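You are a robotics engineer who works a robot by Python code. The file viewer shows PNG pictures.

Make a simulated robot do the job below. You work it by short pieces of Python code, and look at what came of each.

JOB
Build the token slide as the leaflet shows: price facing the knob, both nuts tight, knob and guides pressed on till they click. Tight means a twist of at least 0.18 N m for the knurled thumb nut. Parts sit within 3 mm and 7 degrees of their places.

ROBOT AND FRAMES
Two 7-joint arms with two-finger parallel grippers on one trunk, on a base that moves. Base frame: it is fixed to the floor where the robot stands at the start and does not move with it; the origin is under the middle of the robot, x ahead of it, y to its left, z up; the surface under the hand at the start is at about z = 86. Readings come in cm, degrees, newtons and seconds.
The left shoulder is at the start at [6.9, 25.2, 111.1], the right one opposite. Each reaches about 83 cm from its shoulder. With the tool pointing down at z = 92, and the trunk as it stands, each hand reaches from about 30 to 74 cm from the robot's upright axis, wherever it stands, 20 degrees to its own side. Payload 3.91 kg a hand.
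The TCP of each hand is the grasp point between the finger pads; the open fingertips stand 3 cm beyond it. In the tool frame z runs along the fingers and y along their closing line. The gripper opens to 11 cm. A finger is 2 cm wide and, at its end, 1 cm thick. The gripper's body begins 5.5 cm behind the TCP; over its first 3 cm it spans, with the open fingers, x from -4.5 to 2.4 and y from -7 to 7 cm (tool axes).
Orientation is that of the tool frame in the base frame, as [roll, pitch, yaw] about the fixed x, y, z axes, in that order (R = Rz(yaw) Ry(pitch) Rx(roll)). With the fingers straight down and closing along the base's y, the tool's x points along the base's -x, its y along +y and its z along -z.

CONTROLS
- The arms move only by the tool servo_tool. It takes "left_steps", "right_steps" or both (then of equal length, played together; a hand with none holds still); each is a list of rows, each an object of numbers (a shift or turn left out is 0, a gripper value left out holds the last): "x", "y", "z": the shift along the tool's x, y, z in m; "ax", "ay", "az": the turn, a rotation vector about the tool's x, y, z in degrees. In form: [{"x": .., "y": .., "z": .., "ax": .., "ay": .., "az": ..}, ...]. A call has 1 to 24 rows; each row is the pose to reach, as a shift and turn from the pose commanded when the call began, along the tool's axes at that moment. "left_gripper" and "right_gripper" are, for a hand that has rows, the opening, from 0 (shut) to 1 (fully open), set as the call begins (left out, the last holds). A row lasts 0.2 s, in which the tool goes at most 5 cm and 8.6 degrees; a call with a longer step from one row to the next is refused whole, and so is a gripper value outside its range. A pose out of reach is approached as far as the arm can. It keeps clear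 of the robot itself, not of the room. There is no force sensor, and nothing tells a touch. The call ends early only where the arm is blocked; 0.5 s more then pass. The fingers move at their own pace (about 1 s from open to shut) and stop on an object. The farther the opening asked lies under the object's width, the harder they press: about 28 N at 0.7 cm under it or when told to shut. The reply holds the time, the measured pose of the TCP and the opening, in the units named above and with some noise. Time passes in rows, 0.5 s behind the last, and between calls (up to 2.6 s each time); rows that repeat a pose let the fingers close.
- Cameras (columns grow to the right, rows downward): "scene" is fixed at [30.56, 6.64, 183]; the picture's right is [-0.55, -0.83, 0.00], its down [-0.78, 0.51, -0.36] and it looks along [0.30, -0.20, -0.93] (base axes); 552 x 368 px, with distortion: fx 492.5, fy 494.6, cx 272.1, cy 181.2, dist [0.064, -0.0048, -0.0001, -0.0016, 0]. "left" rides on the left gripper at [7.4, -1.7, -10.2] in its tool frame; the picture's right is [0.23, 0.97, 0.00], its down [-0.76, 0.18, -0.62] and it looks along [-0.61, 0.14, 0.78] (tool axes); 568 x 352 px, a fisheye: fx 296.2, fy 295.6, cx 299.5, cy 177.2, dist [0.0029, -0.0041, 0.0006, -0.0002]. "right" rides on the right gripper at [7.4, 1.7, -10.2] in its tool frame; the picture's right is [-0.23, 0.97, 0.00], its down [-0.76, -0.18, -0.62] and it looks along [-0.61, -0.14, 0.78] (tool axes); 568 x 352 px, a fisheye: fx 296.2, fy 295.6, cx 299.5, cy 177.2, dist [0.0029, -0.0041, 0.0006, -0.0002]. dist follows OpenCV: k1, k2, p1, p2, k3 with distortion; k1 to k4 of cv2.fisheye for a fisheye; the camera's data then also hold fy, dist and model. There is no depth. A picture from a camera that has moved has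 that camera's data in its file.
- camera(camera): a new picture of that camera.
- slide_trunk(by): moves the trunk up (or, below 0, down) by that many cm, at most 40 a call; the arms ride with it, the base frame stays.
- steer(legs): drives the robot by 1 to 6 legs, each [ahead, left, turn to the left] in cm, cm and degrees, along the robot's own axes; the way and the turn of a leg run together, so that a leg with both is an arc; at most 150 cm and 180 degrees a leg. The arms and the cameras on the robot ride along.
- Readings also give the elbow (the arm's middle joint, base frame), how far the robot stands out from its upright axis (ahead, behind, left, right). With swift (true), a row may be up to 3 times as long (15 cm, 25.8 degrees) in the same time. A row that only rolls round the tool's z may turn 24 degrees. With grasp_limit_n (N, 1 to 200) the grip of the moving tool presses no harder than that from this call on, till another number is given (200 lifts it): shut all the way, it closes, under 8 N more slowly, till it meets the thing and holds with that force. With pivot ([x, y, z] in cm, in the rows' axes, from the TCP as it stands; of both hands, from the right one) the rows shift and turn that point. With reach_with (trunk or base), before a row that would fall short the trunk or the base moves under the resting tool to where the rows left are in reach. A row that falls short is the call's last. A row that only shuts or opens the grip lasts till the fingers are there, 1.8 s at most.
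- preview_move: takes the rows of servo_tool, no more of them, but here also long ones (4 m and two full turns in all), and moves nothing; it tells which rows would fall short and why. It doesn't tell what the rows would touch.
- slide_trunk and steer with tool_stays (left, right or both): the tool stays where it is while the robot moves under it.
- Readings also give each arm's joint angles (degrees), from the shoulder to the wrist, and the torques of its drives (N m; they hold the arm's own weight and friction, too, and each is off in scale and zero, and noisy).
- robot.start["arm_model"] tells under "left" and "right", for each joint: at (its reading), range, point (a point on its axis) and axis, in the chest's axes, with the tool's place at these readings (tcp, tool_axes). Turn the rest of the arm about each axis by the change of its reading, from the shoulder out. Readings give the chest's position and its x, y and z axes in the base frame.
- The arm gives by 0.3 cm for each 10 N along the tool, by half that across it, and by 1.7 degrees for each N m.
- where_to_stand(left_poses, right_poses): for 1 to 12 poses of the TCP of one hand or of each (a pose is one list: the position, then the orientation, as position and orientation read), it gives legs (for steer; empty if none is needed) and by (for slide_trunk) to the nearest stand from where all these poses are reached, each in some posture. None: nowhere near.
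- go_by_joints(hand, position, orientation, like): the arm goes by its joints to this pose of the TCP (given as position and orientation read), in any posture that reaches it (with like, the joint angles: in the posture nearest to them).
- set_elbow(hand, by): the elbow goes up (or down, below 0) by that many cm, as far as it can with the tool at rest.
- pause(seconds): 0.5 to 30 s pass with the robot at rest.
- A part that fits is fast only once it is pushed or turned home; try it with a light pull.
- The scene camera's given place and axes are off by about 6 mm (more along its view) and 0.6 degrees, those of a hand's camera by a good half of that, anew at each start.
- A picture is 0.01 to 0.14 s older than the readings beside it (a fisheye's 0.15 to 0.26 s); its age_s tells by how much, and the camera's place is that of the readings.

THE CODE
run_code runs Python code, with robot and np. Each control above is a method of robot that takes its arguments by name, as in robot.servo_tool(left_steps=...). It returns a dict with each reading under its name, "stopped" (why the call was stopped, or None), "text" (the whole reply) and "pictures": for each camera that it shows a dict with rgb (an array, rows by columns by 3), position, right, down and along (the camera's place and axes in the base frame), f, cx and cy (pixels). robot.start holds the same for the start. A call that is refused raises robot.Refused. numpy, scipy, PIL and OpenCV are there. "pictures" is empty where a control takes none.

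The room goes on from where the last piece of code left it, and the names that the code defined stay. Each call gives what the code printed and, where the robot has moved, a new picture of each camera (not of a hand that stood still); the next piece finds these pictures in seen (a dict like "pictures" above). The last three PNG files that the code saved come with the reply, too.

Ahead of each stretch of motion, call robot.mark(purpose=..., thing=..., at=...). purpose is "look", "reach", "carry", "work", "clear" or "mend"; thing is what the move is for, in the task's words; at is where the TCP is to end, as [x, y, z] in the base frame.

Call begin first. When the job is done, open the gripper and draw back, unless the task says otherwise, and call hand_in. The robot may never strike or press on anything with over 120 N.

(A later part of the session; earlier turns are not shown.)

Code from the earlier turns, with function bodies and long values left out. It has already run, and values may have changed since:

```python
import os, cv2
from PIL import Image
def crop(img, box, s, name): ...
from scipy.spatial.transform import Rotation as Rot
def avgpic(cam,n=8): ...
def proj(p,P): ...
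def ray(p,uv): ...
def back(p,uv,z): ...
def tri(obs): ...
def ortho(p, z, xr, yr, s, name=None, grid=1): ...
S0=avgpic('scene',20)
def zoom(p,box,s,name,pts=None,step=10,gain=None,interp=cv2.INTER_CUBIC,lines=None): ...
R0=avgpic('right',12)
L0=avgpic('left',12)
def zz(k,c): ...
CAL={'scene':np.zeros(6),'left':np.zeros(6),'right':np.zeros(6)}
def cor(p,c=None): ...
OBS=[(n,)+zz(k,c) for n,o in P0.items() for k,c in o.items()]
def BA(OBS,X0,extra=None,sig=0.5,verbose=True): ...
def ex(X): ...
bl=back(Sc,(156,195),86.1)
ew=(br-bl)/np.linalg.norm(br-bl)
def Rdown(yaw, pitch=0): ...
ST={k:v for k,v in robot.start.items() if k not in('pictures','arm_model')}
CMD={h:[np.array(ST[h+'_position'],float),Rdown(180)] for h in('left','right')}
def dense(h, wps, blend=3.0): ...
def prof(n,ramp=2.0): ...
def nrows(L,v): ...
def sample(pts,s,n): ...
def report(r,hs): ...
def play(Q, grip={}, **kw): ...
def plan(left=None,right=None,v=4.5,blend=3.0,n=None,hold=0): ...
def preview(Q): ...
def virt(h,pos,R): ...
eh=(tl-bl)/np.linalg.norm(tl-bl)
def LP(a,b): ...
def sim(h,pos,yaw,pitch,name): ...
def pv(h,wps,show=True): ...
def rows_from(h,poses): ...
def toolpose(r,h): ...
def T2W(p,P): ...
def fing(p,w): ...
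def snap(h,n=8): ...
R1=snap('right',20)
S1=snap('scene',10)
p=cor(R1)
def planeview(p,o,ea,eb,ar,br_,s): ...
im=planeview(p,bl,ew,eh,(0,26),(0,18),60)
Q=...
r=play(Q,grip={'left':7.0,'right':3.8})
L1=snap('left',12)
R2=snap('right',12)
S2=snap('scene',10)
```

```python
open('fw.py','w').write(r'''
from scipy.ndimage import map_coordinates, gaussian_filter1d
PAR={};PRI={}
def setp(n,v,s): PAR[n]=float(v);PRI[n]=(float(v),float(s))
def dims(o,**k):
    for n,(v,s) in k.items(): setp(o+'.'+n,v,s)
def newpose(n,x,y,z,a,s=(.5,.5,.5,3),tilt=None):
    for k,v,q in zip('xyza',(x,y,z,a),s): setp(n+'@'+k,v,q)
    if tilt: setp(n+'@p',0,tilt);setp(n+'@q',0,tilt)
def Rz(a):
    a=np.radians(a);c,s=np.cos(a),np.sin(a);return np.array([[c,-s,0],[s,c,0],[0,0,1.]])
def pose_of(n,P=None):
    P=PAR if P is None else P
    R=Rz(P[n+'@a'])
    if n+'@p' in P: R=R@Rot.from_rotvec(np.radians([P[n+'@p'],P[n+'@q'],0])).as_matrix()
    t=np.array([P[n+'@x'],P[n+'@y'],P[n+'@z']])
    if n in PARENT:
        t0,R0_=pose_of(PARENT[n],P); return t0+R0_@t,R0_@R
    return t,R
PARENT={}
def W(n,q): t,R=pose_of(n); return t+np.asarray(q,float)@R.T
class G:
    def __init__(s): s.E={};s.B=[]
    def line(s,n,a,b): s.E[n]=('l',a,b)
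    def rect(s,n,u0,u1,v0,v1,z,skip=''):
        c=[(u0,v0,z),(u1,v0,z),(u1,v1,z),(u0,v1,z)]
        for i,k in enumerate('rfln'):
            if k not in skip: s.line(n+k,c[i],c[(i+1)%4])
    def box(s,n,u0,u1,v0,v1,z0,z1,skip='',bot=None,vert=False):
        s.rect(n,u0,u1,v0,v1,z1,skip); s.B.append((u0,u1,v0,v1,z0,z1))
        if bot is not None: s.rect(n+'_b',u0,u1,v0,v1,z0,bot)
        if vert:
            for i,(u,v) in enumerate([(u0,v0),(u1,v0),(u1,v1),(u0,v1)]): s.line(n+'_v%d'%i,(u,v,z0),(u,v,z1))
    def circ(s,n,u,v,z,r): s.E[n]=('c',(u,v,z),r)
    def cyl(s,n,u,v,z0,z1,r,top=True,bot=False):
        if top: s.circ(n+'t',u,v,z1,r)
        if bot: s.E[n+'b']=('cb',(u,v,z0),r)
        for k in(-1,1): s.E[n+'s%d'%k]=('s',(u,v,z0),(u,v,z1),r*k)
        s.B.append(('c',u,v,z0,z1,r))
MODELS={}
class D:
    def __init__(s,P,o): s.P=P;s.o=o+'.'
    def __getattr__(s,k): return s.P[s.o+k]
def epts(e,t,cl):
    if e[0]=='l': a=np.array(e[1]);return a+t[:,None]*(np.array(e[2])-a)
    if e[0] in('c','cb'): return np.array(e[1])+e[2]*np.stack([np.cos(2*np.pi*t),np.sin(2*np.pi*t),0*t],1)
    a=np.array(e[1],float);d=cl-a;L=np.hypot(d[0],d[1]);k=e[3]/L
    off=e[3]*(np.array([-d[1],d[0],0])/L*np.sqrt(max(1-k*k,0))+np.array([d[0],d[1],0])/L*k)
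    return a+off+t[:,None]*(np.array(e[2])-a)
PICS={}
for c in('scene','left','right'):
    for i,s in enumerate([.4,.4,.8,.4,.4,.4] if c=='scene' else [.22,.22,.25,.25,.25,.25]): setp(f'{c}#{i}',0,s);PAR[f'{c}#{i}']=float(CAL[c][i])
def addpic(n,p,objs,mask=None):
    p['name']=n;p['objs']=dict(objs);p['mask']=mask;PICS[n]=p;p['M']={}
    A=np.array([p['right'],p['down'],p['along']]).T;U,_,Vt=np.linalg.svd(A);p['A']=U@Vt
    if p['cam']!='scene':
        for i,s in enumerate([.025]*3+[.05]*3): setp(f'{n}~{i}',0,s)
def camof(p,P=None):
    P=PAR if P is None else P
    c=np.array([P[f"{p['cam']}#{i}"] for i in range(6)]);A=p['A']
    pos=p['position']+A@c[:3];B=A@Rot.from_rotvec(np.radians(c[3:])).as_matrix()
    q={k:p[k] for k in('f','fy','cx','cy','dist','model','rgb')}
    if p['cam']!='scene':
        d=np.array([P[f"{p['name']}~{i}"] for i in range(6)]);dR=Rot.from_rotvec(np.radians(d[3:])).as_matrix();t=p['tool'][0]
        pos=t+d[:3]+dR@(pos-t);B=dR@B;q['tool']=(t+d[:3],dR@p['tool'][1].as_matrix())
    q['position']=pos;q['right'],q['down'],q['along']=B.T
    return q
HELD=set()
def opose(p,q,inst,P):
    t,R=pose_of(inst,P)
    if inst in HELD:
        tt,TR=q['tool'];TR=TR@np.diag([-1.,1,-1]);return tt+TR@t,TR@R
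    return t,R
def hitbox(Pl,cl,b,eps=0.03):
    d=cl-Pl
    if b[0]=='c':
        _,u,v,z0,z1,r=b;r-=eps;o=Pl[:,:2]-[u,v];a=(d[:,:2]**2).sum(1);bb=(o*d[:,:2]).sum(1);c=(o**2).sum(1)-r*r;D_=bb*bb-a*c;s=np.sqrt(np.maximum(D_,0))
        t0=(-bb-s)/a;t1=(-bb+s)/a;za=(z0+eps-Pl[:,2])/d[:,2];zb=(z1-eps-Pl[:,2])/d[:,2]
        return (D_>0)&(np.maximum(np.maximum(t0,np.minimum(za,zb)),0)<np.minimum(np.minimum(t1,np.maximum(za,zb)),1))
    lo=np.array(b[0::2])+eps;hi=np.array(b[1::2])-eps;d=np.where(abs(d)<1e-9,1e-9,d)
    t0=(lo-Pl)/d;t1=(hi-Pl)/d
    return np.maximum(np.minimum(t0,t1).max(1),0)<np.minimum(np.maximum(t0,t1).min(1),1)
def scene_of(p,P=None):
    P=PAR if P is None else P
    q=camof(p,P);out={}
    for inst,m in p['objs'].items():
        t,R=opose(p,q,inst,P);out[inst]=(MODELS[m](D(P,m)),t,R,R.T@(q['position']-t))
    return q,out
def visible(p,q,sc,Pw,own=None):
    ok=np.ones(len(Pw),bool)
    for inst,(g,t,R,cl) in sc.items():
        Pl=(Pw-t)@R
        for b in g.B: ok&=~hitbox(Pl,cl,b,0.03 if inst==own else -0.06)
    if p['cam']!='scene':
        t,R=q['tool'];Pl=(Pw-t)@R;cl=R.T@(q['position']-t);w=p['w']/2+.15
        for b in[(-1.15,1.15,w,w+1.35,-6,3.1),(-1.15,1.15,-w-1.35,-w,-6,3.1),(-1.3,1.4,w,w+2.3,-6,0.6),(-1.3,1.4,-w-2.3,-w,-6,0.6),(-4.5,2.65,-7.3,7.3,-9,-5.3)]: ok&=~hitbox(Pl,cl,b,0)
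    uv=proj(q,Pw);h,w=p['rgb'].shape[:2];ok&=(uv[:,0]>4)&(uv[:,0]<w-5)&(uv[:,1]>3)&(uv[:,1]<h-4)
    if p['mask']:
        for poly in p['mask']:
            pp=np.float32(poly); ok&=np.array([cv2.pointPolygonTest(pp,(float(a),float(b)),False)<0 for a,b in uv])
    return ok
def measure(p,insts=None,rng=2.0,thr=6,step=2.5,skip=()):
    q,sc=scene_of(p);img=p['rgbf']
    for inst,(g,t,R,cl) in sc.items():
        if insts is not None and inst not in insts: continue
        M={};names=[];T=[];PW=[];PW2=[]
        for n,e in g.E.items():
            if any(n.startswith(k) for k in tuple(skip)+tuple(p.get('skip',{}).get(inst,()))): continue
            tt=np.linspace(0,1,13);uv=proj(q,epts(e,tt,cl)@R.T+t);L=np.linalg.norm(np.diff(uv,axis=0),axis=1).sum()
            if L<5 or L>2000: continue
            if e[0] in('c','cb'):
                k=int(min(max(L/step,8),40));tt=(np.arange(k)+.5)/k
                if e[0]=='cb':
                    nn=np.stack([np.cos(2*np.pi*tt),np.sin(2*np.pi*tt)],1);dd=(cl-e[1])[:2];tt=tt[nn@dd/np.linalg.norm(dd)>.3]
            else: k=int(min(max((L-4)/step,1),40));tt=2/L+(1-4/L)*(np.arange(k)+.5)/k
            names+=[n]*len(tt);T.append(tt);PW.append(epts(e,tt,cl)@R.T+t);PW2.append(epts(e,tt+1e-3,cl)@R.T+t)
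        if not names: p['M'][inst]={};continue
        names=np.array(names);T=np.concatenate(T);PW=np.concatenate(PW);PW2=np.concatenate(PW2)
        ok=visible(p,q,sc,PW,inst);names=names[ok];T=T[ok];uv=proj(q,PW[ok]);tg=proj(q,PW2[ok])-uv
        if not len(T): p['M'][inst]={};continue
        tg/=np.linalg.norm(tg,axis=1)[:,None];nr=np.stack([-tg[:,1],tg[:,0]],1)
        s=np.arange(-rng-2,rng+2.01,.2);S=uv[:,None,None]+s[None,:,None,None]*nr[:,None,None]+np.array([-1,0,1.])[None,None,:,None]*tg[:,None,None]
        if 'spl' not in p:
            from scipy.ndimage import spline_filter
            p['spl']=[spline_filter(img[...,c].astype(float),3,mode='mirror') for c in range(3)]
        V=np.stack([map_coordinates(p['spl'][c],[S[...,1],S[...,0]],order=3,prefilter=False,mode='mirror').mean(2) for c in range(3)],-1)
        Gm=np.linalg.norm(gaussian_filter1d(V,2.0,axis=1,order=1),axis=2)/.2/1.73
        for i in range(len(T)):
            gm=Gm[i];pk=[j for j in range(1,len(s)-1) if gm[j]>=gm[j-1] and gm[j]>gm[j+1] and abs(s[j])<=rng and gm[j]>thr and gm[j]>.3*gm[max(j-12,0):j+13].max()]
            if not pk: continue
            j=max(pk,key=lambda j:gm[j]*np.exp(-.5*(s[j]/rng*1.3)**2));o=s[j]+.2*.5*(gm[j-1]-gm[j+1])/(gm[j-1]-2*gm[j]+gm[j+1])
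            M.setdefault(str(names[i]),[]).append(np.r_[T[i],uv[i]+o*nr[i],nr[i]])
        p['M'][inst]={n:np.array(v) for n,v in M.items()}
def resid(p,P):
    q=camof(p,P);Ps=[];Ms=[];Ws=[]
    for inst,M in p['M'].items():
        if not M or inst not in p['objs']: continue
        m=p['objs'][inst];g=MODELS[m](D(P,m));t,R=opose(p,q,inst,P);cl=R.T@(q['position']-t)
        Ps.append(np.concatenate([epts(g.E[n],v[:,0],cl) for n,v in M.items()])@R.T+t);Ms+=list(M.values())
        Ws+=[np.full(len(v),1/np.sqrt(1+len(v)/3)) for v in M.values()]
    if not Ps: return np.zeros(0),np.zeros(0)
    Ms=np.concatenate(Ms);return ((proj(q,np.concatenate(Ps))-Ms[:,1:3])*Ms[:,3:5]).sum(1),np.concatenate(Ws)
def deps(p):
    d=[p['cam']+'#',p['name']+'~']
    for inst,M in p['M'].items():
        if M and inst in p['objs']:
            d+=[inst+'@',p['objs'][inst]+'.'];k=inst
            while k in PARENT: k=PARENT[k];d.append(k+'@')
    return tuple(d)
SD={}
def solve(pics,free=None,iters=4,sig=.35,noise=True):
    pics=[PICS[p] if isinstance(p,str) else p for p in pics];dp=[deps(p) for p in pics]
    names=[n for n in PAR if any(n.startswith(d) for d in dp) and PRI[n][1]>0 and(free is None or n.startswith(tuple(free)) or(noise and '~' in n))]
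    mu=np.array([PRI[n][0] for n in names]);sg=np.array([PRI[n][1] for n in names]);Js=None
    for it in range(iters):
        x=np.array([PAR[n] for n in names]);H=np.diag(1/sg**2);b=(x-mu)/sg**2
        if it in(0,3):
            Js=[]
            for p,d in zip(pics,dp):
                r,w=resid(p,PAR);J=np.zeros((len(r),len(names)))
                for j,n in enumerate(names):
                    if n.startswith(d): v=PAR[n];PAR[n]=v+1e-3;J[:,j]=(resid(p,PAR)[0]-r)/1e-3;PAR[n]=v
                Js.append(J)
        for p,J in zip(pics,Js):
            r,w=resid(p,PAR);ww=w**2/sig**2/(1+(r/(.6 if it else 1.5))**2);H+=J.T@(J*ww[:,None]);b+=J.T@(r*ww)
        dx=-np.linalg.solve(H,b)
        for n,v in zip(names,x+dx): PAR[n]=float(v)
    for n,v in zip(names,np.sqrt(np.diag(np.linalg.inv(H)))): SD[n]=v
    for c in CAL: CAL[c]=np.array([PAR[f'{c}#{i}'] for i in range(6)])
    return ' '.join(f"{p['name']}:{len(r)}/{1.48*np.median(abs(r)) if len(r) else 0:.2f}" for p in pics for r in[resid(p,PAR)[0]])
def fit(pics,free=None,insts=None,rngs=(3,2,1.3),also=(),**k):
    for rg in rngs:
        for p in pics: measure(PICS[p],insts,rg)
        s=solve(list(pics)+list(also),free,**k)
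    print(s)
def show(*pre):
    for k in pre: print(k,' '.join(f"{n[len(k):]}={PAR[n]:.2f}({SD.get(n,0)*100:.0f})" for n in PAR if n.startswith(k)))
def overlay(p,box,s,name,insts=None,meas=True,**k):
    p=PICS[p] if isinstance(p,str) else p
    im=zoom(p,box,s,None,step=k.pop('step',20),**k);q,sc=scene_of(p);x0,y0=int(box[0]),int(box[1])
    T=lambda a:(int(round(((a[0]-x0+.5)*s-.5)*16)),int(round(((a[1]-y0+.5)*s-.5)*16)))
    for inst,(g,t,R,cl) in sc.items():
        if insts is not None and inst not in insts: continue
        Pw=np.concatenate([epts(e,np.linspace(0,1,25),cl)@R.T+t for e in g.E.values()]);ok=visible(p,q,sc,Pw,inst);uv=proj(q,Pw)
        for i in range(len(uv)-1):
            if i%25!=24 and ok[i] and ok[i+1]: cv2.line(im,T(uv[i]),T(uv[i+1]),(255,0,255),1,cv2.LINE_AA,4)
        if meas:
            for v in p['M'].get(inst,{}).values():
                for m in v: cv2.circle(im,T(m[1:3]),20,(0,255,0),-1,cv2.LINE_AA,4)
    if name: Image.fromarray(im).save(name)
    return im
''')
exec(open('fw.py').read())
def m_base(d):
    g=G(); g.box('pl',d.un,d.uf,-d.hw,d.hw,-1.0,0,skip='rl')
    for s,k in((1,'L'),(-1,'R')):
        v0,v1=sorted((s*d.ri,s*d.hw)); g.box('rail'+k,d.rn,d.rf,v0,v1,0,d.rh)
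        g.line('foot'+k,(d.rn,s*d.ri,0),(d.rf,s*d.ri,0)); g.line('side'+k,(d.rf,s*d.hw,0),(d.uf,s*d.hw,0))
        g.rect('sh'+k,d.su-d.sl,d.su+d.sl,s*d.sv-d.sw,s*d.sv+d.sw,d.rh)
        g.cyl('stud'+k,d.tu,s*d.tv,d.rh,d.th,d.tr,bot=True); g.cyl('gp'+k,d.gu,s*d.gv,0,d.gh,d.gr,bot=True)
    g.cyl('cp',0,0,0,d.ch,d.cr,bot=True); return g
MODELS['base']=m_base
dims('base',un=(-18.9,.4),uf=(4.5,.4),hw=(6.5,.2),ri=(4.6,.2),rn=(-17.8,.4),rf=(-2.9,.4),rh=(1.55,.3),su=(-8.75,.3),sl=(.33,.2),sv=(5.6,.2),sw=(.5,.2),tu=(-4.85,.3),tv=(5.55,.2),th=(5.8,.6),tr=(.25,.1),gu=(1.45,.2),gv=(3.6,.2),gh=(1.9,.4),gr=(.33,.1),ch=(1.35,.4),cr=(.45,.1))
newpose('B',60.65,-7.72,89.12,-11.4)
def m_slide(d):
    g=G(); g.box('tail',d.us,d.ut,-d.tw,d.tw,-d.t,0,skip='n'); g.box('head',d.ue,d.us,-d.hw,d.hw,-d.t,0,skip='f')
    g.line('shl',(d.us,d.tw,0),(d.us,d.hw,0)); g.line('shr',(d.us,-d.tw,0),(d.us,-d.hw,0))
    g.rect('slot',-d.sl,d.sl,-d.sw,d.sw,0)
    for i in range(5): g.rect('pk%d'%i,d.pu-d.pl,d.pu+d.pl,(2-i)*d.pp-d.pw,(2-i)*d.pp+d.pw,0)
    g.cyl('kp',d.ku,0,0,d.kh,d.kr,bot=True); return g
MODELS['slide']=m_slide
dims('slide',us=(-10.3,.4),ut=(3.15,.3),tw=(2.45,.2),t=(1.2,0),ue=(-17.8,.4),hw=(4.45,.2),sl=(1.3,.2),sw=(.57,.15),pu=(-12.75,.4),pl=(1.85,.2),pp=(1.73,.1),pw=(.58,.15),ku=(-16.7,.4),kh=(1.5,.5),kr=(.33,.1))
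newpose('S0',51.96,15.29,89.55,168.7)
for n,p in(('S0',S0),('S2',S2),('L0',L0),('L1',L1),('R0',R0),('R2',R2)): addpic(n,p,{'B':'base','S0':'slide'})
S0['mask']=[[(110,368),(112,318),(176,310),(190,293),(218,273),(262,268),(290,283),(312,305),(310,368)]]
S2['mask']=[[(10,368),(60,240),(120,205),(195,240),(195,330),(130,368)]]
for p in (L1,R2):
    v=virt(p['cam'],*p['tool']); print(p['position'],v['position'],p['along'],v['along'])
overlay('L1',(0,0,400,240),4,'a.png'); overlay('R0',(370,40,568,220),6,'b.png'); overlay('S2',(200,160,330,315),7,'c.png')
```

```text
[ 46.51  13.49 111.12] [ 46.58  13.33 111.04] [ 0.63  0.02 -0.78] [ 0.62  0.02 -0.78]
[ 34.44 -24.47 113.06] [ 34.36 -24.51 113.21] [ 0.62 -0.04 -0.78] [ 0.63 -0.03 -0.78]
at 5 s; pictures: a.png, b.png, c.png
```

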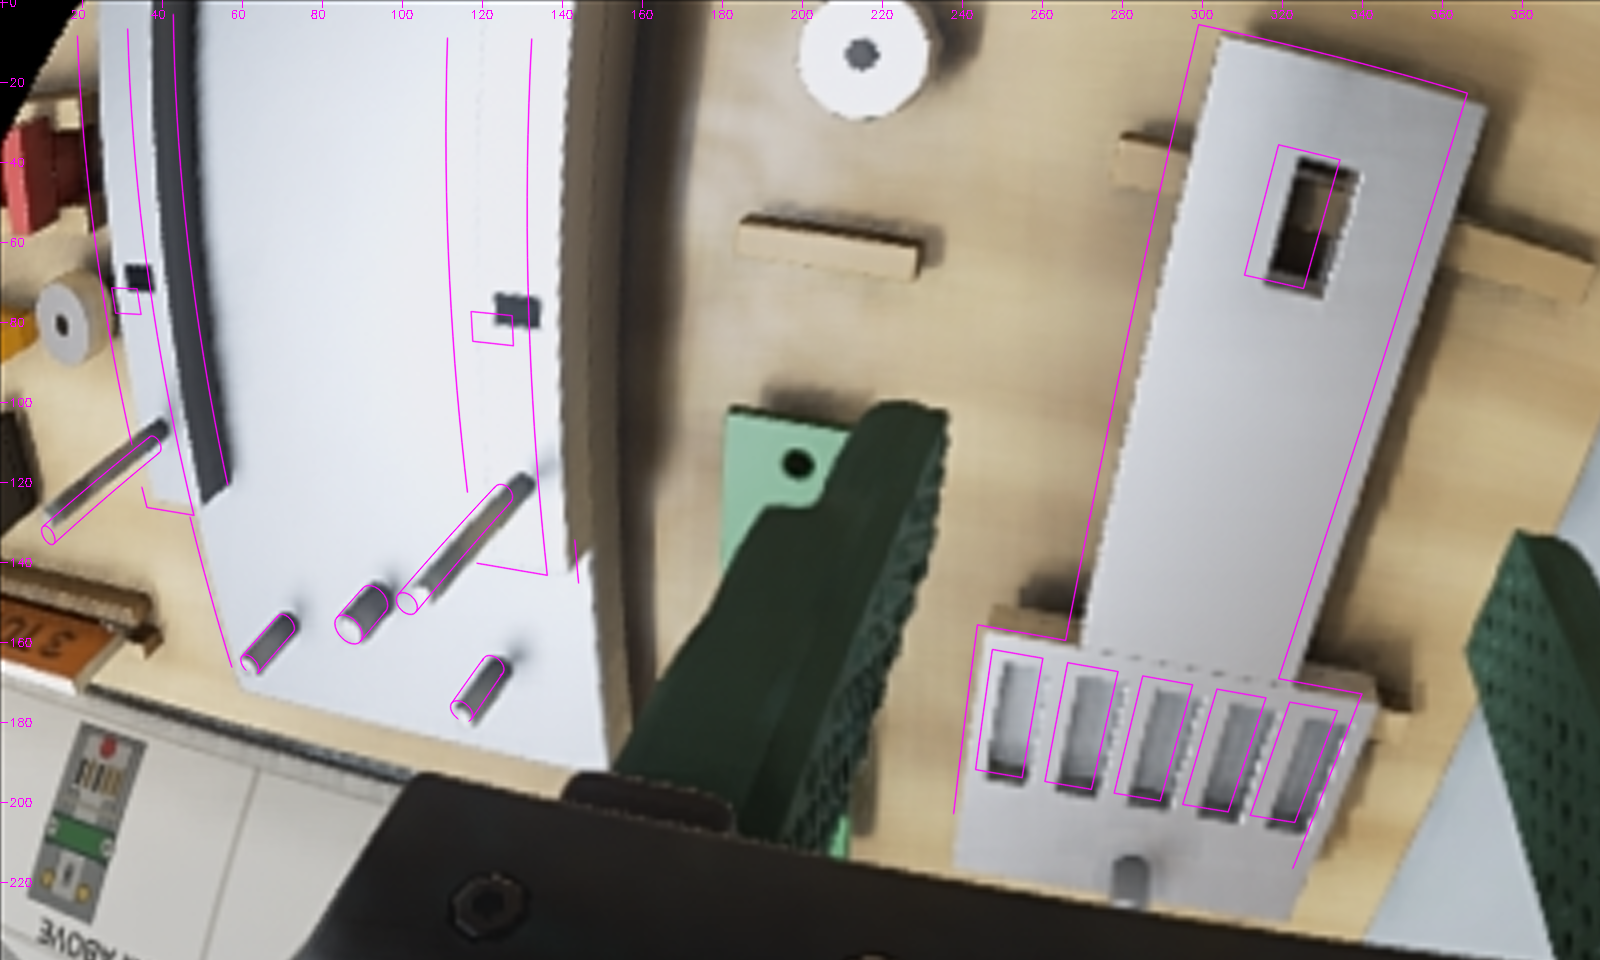

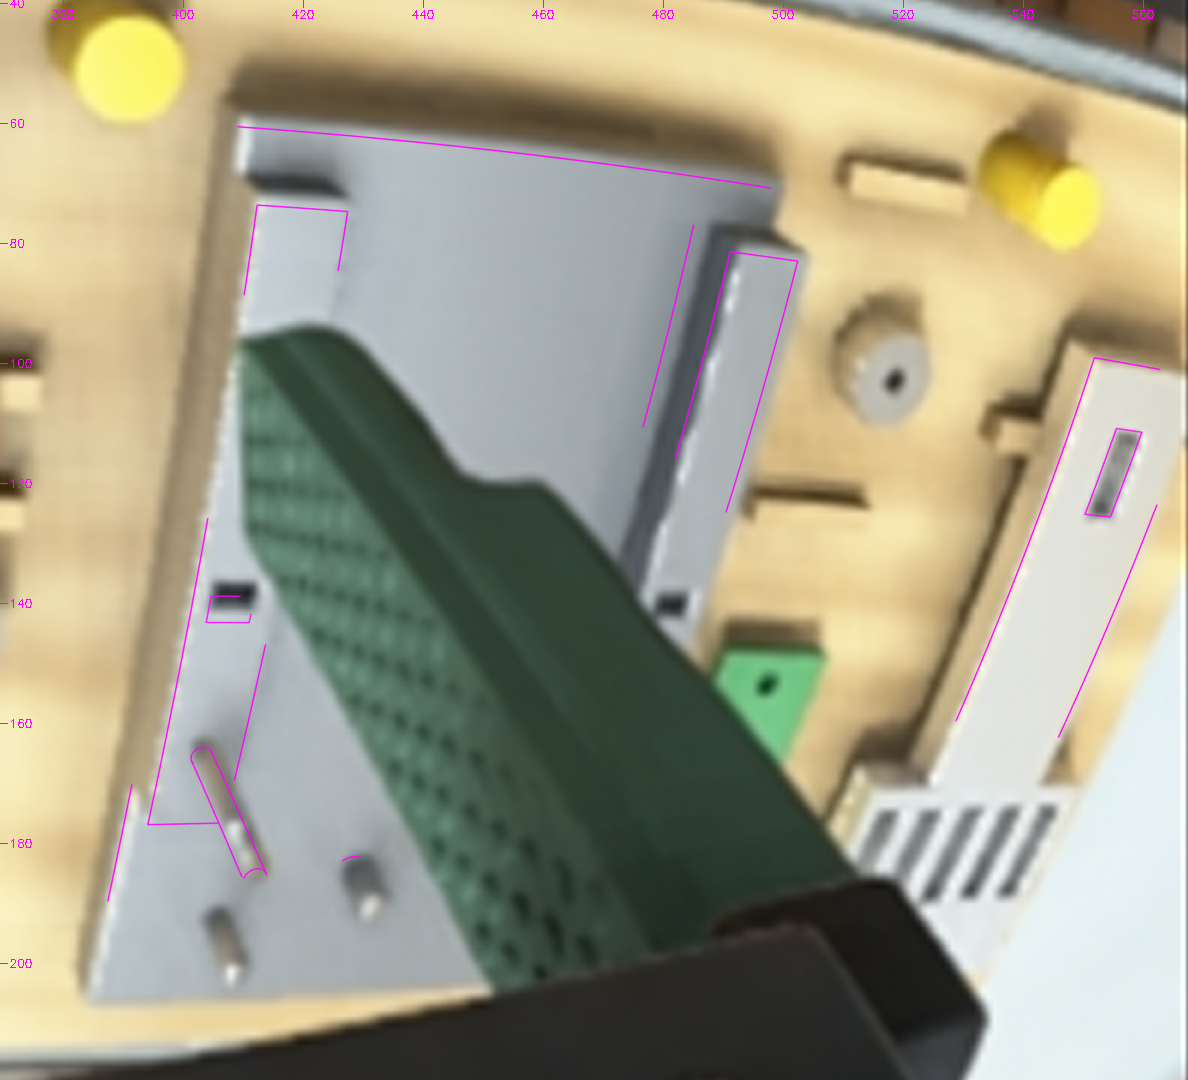

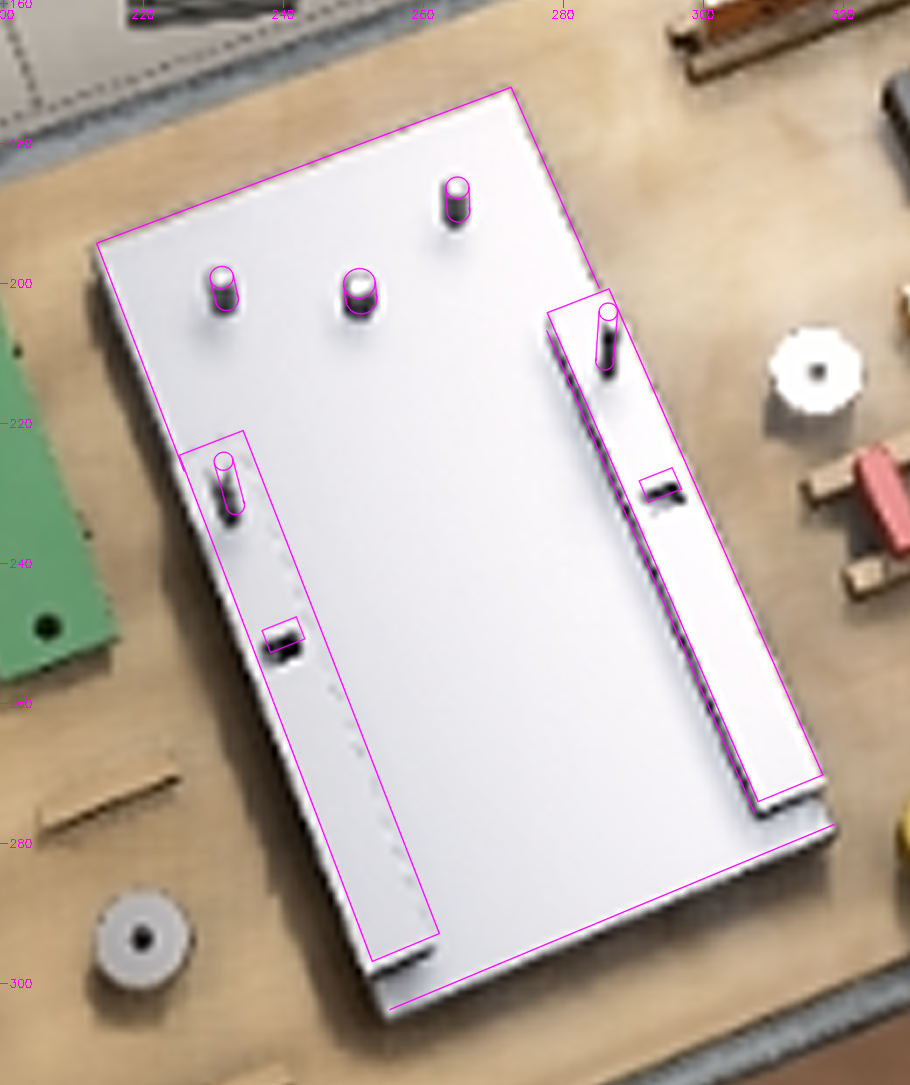

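```python
np.set_printoptions(precision=3,suppress=True,linewidth=170)
def mount(p,t,R):
    A=np.array([p['right'],p['down'],p['along']]).T; return R.inv().apply(p['position']-t), Rot.from_matrix(R.as_matrix().T@A)
for h,ps in(('left',[(L0,robot.start)]),('right',[(R0,robot.start)])):
    for p,rr in ps:
        m=mount(p,*toolpose(rr,h)); print(h,'start',m[0],m[1].as_euler('xyz',degrees=True))
        m=mount(p,toolpose(rr,h)[0],Rdown(180)); print(h,'start ideal',m[0],m[1].as_euler('xyz',degrees=True))
for h,p in(('left',L1),('right',R2)):
    for nm,pp in(('reply',r['pictures'].get(h)),('later',p),('seen',seen[h])):
        if pp is None: continue
        m=mount(pp,*toolpose(r,h)); m2=mount(pp,*CMD[h]); print(h,nm,pp['age_s'],'vs reading',m[0],m[1].as_euler('xyz',degrees=True),'vs cmd',m2[0],m2[1].as_euler('xyz',degrees=True))
m=mount(R1,*R1['tool']);m2=mount(R1,*R1['cmd']);print('R1',m[0],m[1].as_euler('xyz',degrees=True),m2[0],m2[1].as_euler('xyz',degrees=True))
```

```text
left start [  7.299  -1.801 -10.17 ] [-38.476   0.092  76.754]
left start ideal [  7.32  -1.77 -10.16] [-38.551  -0.028  76.854]
right start [  7.448   1.762 -10.26 ] [-38.697   0.198 103.088]
right start ideal [  7.43   1.78 -10.27] [-38.622   0.078 103.088]
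left later 0.246 vs reading [  7.403  -1.66  -10.246] [-38.51    0.088  76.843] vs cmd [  7.34  -1.49 -10.12] [-38.705   0.043  77.043]
left seen 0.246 vs reading [  7.403  -1.66  -10.246] [-38.51    0.088  76.843] vs cmd [  7.34  -1.49 -10.12] [-38.705   0.043  77.043]
right later 0.231 vs reading [  7.366   1.791 -10.109] [-38.515  -0.026 103.182] vs cmd [  7.353   1.835 -10.06 ] [-38.658  -0.198 102.983]
right seen 0.231 vs reading [  7.366   1.791 -10.109] [-38.515  -0.026 103.182] vs cmd [  7.353   1.835 -10.06 ] [-38.658  -0.198 102.983]
R1 [  7.511   1.713 -10.127] [-38.553   0.032 103.072] [  7.538   1.751 -10.264] [-38.467  -0.039 102.812]
at 5 s; pictures: none, as the robot has not moved
```

```python
r=robot.pause(seconds=0.5); report(r,['left','right'])
L1b=snap('left',12); R2b=snap('right',12)
for a,b,box in((L1,L1b,(240,0,380,110)),(R2,R2b,(230,0,420,90))):
    x0,y0,x1,y1=box; ga,gb=[np.float32(p['rgbf'][y0:y1,x0:x1].mean(2)) for p in(a,b)]
    Wm=np.eye(2,3,dtype=np.float32); cc,Wm=cv2.findTransformECC(ga,gb,Wm,cv2.MOTION_TRANSLATION)
    print('shift',Wm[:,2],a['position'],b['position'],a['along'],b['along'],b['age_s'])
    m=mount(b,*b['tool']);m2=mount(b,*b['cmd']);print(m[0],m[1].as_euler('xyz',degrees=True),m2[0],m2[1].as_euler('xyz',degrees=True))
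```

```text
t 5.3 stopped: None
  left pos [54.16, 13.57, 100.94] err [ 0.16  0.07 -0.06] rot err [-0.  0. -0.] w 6.99 
    q [130.4, 29.4, -90.5, 90.2, 99.9, -94.9, 49.7] tq [18.64, -1.02, 8.56, -0.55, 0.11, 0.0, 0.04]
  right pos [42.02, -24.97, 102.99] err [ 0.02  0.03 -0.01] rot err [-0.197 -0.035  0.2  ] w 3.83 
    q [127.2, 56.0, -78.6, 121.0, -76.7, 103.1, -123.2] tq [13.82, -1.57, 7.24, -2.33, -0.21, 0.13, -0.13]
  chest [5.14, 0.01, 111.87]
shift [-0.257 -3.899] [ 46.51  13.49 111.12] [ 46.59  13.38 111.25] [ 0.625  0.018 -0.78 ] [ 0.624  0.018 -0.781] 0.222
[  7.383  -1.683 -10.31 ] [-38.601  -0.053  76.895] [  7.24   -1.582 -10.25 ] [-38.601  -0.053  76.895]
shift [0.297 2.192] [ 34.44 -24.47 113.06] [ 34.44 -24.48 113.08] [ 0.624 -0.035 -0.781] [ 0.623 -0.035 -0.781] 0.24
[  7.373   1.789 -10.096] [-38.582   0.001 103.176] [  7.355   1.825 -10.08 ] [-38.627  -0.194 102.976]
at 5 s; pictures: scene
```

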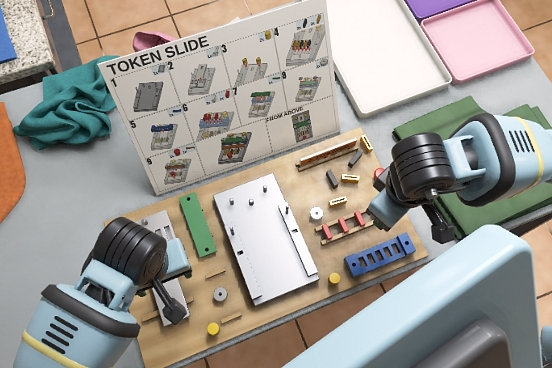

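```python
s=open('fw.py').read()
s=s.replace("def __init__(s,P,o): s.P=P;s.o=o+'.'","def __init__(s,P,o,w=0): s.P=P;s.o=o+'.';s.open=w").replace("MODELS[m](D(P,m))","MODELS[m](D(P,m,p.get('w',0)))")
s=s.replace("""        for i,s in enumerate([.025]*3+[.05]*3): setp(f'{n}~{i}',0,s)""","""        for i,s in enumerate([.045]*3+[.06]*3): setp(f'{n}~{i}',0,s)
        mp,mr=MOUNT[p['cam']];TR=Rot.from_matrix(p['A'])*mr.inv();p.setdefault('read',p['tool']);p['tool']=(p['position']-TR.apply(mp),TR);p['objs']['F']='fing'""")
s=s.replace("ok=visible(p,q,sc,PW,inst);names","ok=visible(p,q,sc,PW,inst) if inst!='F' else np.ones(len(PW),bool);names")
s=s.replace("ok=visible(p,q,sc,Pw,inst);uv","ok=visible(p,q,sc,Pw,inst) if inst!='F' else np.ones(len(Pw),bool);uv")
open('fw.py','w').write(s)
keep=(dict(PAR),dict(PRI),dict(MODELS)); exec(s); PAR.update(keep[0]);PRI.update(keep[1]);MODELS.update(keep[2])
MOUNT={'left':(np.array([7.4,-1.726,-10.2]),Rot.from_euler('xyz',[-38.57,0,76.87],degrees=True)),'right':(np.array([7.4,1.726,-10.2]),Rot.from_euler('xyz',[-38.57,0,103.13],degrees=True))}
def m_fing(d):
    g=G()
    for s,k in((1,'L'),(-1,'R')):
        y=s*(d.open/2+d.dy)
        g.line('tip'+k,(-d.fx,y,-d.tz),(d.fx,y,-d.tz)); g.line('far'+k,(d.fx,y,-d.tz),(d.fx2,y,0)); g.line('end'+k,(-d.fx,y,-d.tz),(-d.fx,y+s*.55,-d.tz))
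    return g
MODELS['fing']=m_fing; dims('fing',dy=(.2,.2),fx=(.92,.15),fx2=(1.0,.2),tz=(3,.03)); newpose('F',0,0,0,0,(0,0,0,0)); HELD.add('F')
L1=L1b;R2=R2b
for n,p in(('S0',S0),('S2',S2),('L0',L0),('L1',L1),('R0',R0),('R2',R2)): addpic(n,p,{'B':'base','S0':'slide'},p.get('mask'))
PAR['left#0']=.2; PAR['right#0']=-.2
ims=[]
for n,boxes in(('L0',[(165,85,215,155),(385,130,435,200)]),('L1',[(200,90,250,160),(355,120,405,190)]),('R0',[(170,130,220,200),(395,85,445,155)]),('R2',[(230,115,280,185),(325,95,375,165)])):
    ims.append(np.hstack([overlay(n,b,8,None,insts=['F'],step=10) for b in boxes]))
Image.fromarray(np.vstack([np.hstack(ims[:2]),np.hstack(ims[2:])])).save('a.png')
overlay('L1',(0,0,400,240),4,'b.png')
```

```text
at 5 s; pictures: a.png, b.png
```

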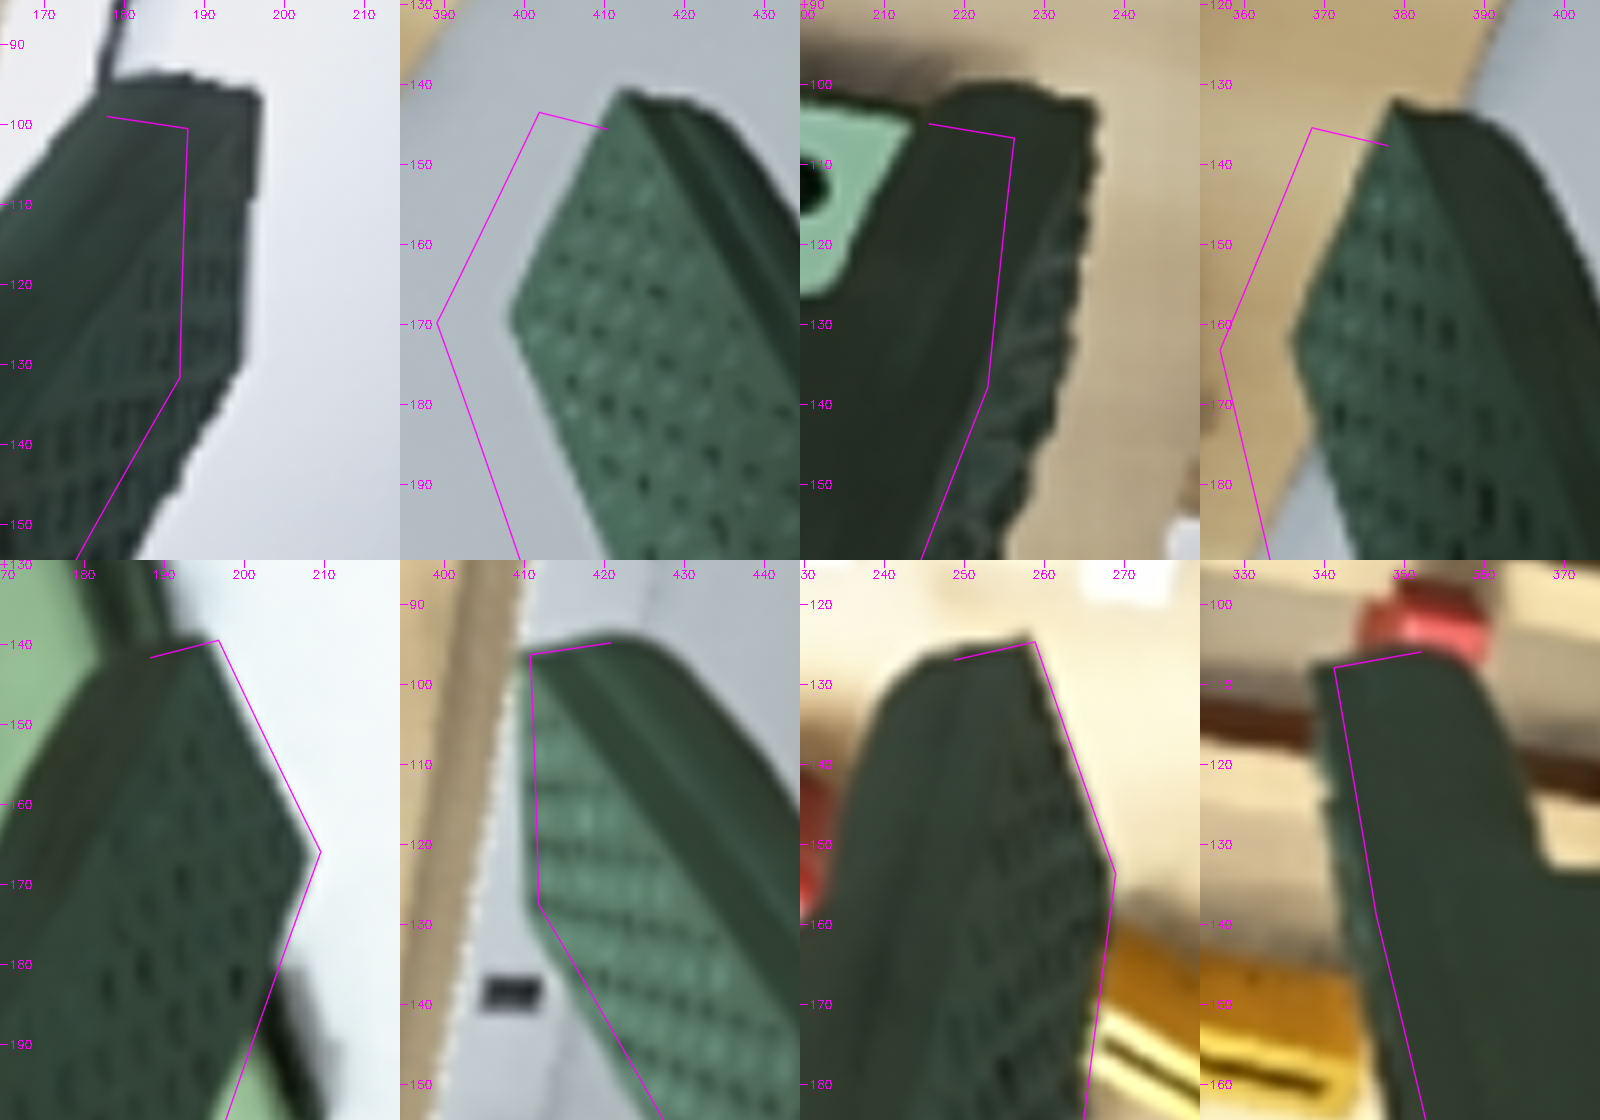

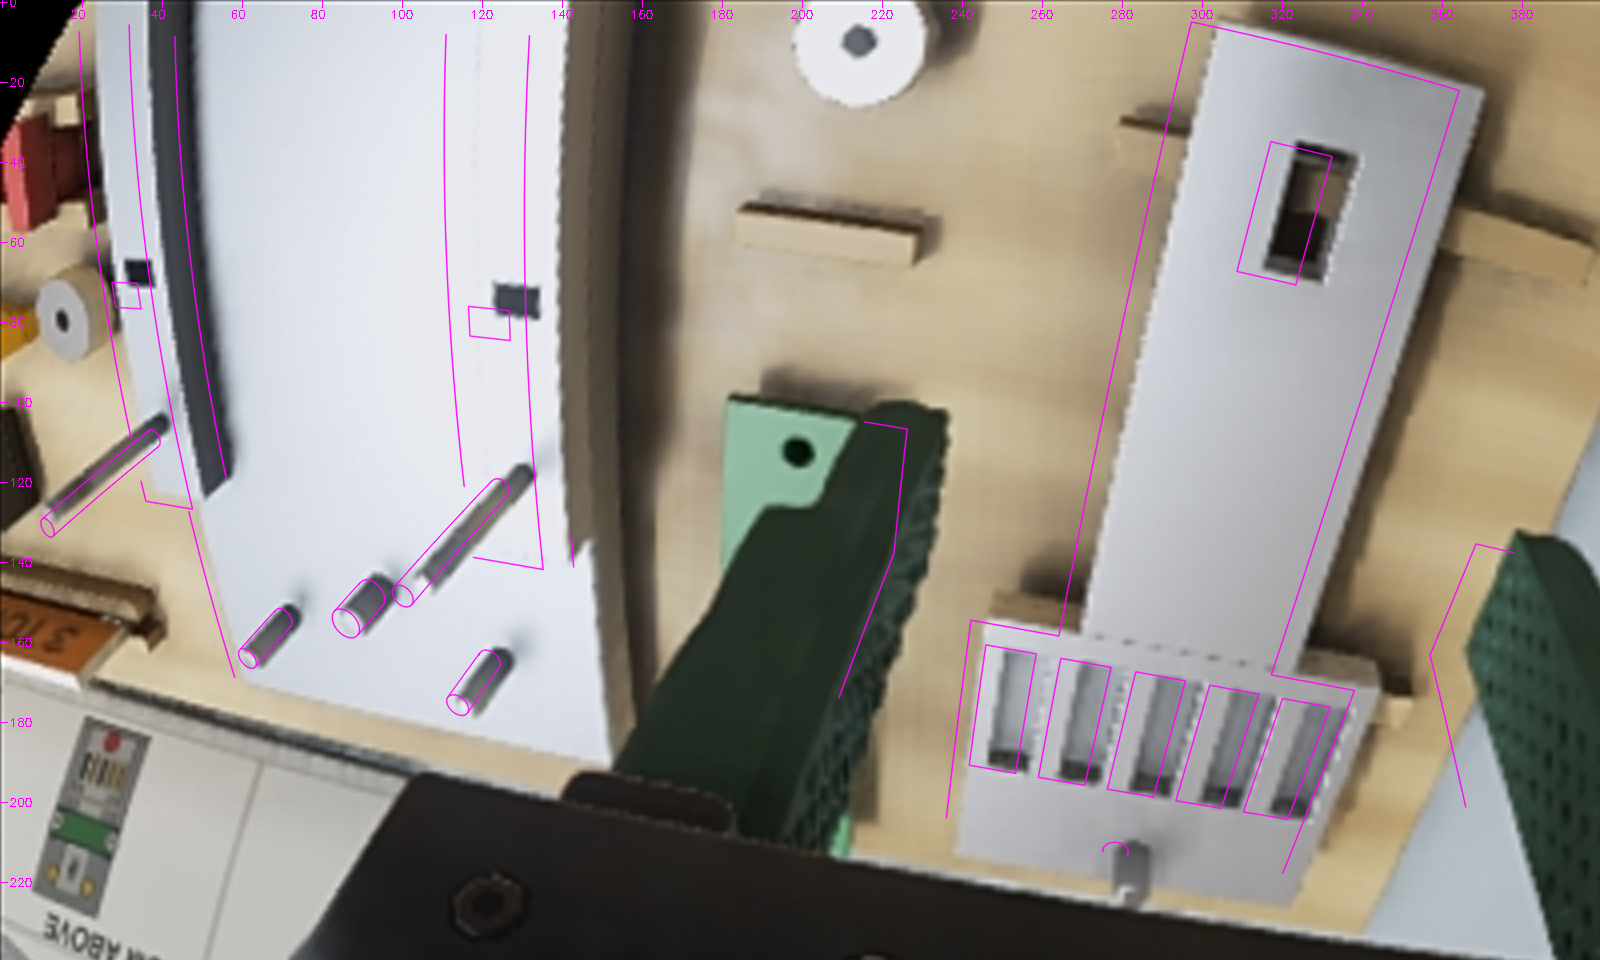

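```python
s=open('fw.py').read()
s=s.replace("""    if not Ps: return np.zeros(0),np.zeros(0)
    Ms=np.concatenate(Ms);return ((proj""","""    for inst,ex_,uv in p.get('K',[]):
        if inst not in p['objs']: continue
        t,R=opose(p,q,inst,P);X=np.array(eval(ex_,{'d':D(P,p['objs'][inst],p.get('w',0))}),float)@R.T+t
        Ps.append(np.array([X,X]));Ms.append(np.array([[0,uv[0],uv[1],1,0],[0,uv[0],uv[1],0,1]]));Ws.append(np.array([.6,.6]))
    if not Ps: return np.zeros(0),np.zeros(0)
    Ms=np.concatenate(Ms);return ((proj""")
s=s.replace("""    for inst,M in p['M'].items():
        if M and inst in p['objs']:
            d+=""","""    for inst,M in list(p['M'].items())+[(k[0],1) for k in p.get('K',[])]:
        if M and inst in p['objs']:
            d+=""")
s=s.replace("ww=w**2/sig**2/(1+(r/(.6 if it else 1.5))**2)","ww=w**2/sig**2/(1+(r/(rob if it else 2.5*rob))**2)").replace("noise=True):","noise=True,rob=.6):")
open('fw.py','w').write(s)
def reload_fw():
    keep={k:globals()[k] for k in('PAR','PRI','MODELS','PICS','HELD','PARENT','SD')}; kp=(dict(PAR),dict(PRI)); exec(open('fw.py').read(),globals()); globals().update(keep); PAR.update(kp[0]);PRI.update(kp[1])
reload_fw()
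def pick(n,box0,s,L):
    PICS[n].setdefault('K',[]).extend([(i,e,np.array(box0)+(np.array(c)+.5)/s-.5) for i,e,c in L])
MP=dict(bNR=('B','d.un,-d.hw,0'),bNL=('B','d.un,d.hw,0'),bFR=('B','d.uf,-d.hw,0'),bFL=('B','d.uf,d.hw,0'),shR=('B','d.su,-d.sv,d.rh'),shL=('B','d.su,d.sv,d.rh'),pinC=('B','0,0,d.ch'),pinL=('B','d.gu,d.gv,d.gh'),pinR=('B','d.gu,-d.gv,d.gh'),tail=('S0','d.ut,d.tw,0'),slot=('S0','0,0,0'),spin=('S0','d.ku,0,d.kh'))
for p in PICS.values(): p['K']=[]
for n,p,uv in OBS:
    if n in MP: p['K'].append(MP[n]+(uv,))
pick('L1',(0,0),4,[('S0','d.ut,d.tw,0',(1217,15)),('S0','d.ut,-d.tw,0',(1484,93)),('S0','d.us,d.hw,0',(984,624)),('S0','d.us,-d.hw,0',(1381,690)),('S0','d.ue,d.hw,0',(957,855)),('S0','d.ue,-d.hw,0',(1292,905)),('S0','0,0,0',(1312,212)),('S0','d.ku,0,d.kh',(1130,895)),
 ('B','d.su,d.sv,d.rh',(517,301)),('B','d.su,-d.sv,d.rh',(138,273)),('B','d.tu,d.tv,d.rh',(521,473)),('B','d.tu,d.tv,d.th',(424,582)),('B','d.tu,-d.tv,d.rh',(160,423)),('B','d.tu,-d.tv,d.th',(50,514)),('B','0,0,d.ch',(352,621)),('B','d.gu,d.gv,d.gh',(467,707)),('B','d.gu,-d.gv,d.gh',(250,657)),('B','d.uf,-d.hw,0',(243,680)),('B','d.rf,-d.ri,d.rh',(203,498)),('B','d.rf,-d.ri,0',(233,476))])
pick('R0',(370,40),6,[('B','d.rn,d.hw,d.rh',(806,255)),('B','d.rn,d.ri,d.rh',(739,244)),('B','d.rn,d.ri,0',(712,225)),('B','d.rn,-d.ri,d.rh',(350,200))])
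yN,yF='(d.open/2+d.dy)','-(d.open/2+d.dy)'
def fp(n,L): PICS[n]['K']+=[('F',f'{a}d.fx,{y},-d.tz',np.array(c,float)) for a,y,c in L]
fp('L0',[('-',yF,(197,96)),('',yF,(195,130)),('-',yN,(412,140.3)),('',yN,(397.7,169))])
fp('L1',[('-',yF,(236.5,102)),('-',yN,(378.5,131.7)),('',yN,(365.6,162))])
fp('R0',[('-',yF,(194.5,138.7)),('',yF,(208.3,166.5)),('-',yN,(409.3,96)),('',yN,(410.3,128))])
fp('R2',[('-',yF,(258,123.7)),('',yF,(268.3,153.5)),('-',yN,(338,107.3))])
ALL=['S0','S2','L0','L1','R0','R2']
print(solve(ALL,iters=6,rob=3)); show('base.','slide.','fing.','B@','S0@','left#','right#','scene#')
fit(ALL,rngs=(2.5,1.6,1.2)); show('base.','slide.','fing.','B@','S0@','left#','right#','scene#','L0~','L1~','R0~','R2~')
overlay('L1',(0,0,400,240),4,'a.png'); overlay('R2',(320,30,568,240),6,'b.png')
```

```text
S0:20/0.12 S2:0/0.00 L0:26/0.43 L1:46/0.42 R0:34/0.33 R2:6/0.34
base. un=-18.95(8) uf=4.49(9) hw=6.55(3) ri=4.71(4) rn=-17.85(8) rf=-2.81(8) rh=1.36(6) su=-8.92(7) sl=0.33(20) sv=5.69(3) sw=0.50(20) tu=-4.96(7) tv=5.66(4) th=5.73(8) tr=0.25(10) gu=1.47(8) gv=3.65(4) gh=2.06(8) gr=0.33(10) ch=1.45(9) cr=0.45(10)
slide. us=-10.39(8) ut=3.16(5) tw=2.47(3) t=1.20(0) ue=-17.90(12) hw=4.58(4) sl=1.30(20) sw=0.57(15) pu=-12.75(40) pl=1.85(20) pp=1.73(10) pw=0.58(15) ku=-17.04(16) kh=1.22(18) kr=0.33(10)
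fing. dy=0.12(2) fx=0.96(1) fx2=1.00(20) tz=2.99(3)
B@ x=60.73(10) y=-7.72(6) z=89.02(13) a=-11.50(14)
S0@ x=52.18(8) y=15.23(6) z=89.38(15) a=168.85(16)
left# 0=-0.32(4) 1=-0.00(4) 2=0.30(8) 3=0.27(14) 4=0.06(13) 5=0.13(10)
right# 0=-0.11(4) 1=-0.03(5) 2=0.18(8) 3=-0.22(16) 4=0.04(14) 5=-0.17(10)
scene# 0=-0.11(34) 1=-0.24(34) 2=-0.21(32) 3=0.46(20) 4=-0.13(20) 5=0.20(19)
S0:423/0.21 S2:284/0.23 L0:415/0.27 L1:644/0.22 R0:319/0.31 R2:235/0.34
base. un=-19.13(4) uf=4.50(4) hw=6.68(1) ri=4.72(1) rn=-18.02(4) rf=-2.84(4) rh=1.38(2) su=-9.01(3) sl=0.34(1) sv=5.70(2) sw=0.53(2) tu=-5.00(3) tv=5.69(1) th=5.89(4) tr=0.26(1) gu=1.51(3) gv=3.63(2) gh=2.23(4) gr=0.36(1) ch=1.56(4) cr=0.46(1)
slide. us=-10.42(3) ut=3.20(2) tw=2.51(1) t=1.20(0) ue=-18.17(6) hw=4.64(2) sl=1.32(1) sw=0.57(1) pu=-13.02(4) pl=1.85(1) pp=1.80(1) pw=0.54(1) ku=-17.04(8) kh=1.53(11) kr=0.42(4)
fing. dy=0.07(1) fx=0.96(1) fx2=0.98(2) tz=2.99(3)
B@ x=60.92(6) y=-7.80(4) z=88.66(8) a=-11.53(7)
S0@ x=52.33(5) y=15.28(4) z=88.83(8) a=168.81(8)
left# 0=-0.37(2) 1=0.04(3) 2=0.45(4) 3=0.50(9) 4=0.22(8) 5=0.15(6)
right# 0=-0.02(2) 1=-0.05(4) 2=0.28(4) 3=-0.21(12) 4=-0.25(8) 5=-0.29(6)
scene# 0=-0.19(26) 1=-0.14(28) 2=-0.32(13) 3=0.57(17) 4=-0.06(15) 5=0.25(9)
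L0~ 0=-0.04(4) 1=-0.01(4) 2=0.01(4) 3=0.02(5) 4=0.04(5) 5=0.00(5)
L1~ 0=0.02(4) 1=-0.03(4) 2=-0.02(3) 3=-0.03(5) 4=0.00(5) 5=0.01(5)
R0~ 0=-0.01(4) 1=0.00(3) 2=-0.03(4) 3=-0.03(5) 4=0.02(6) 5=-0.00(5)
R2~ 0=0.02(3) 1=0.04(4) 2=0.05(4) 3=0.03(5) 4=-0.02(6) 5=-0.01(5)
at 5 s; pictures: a.png, b.png
```

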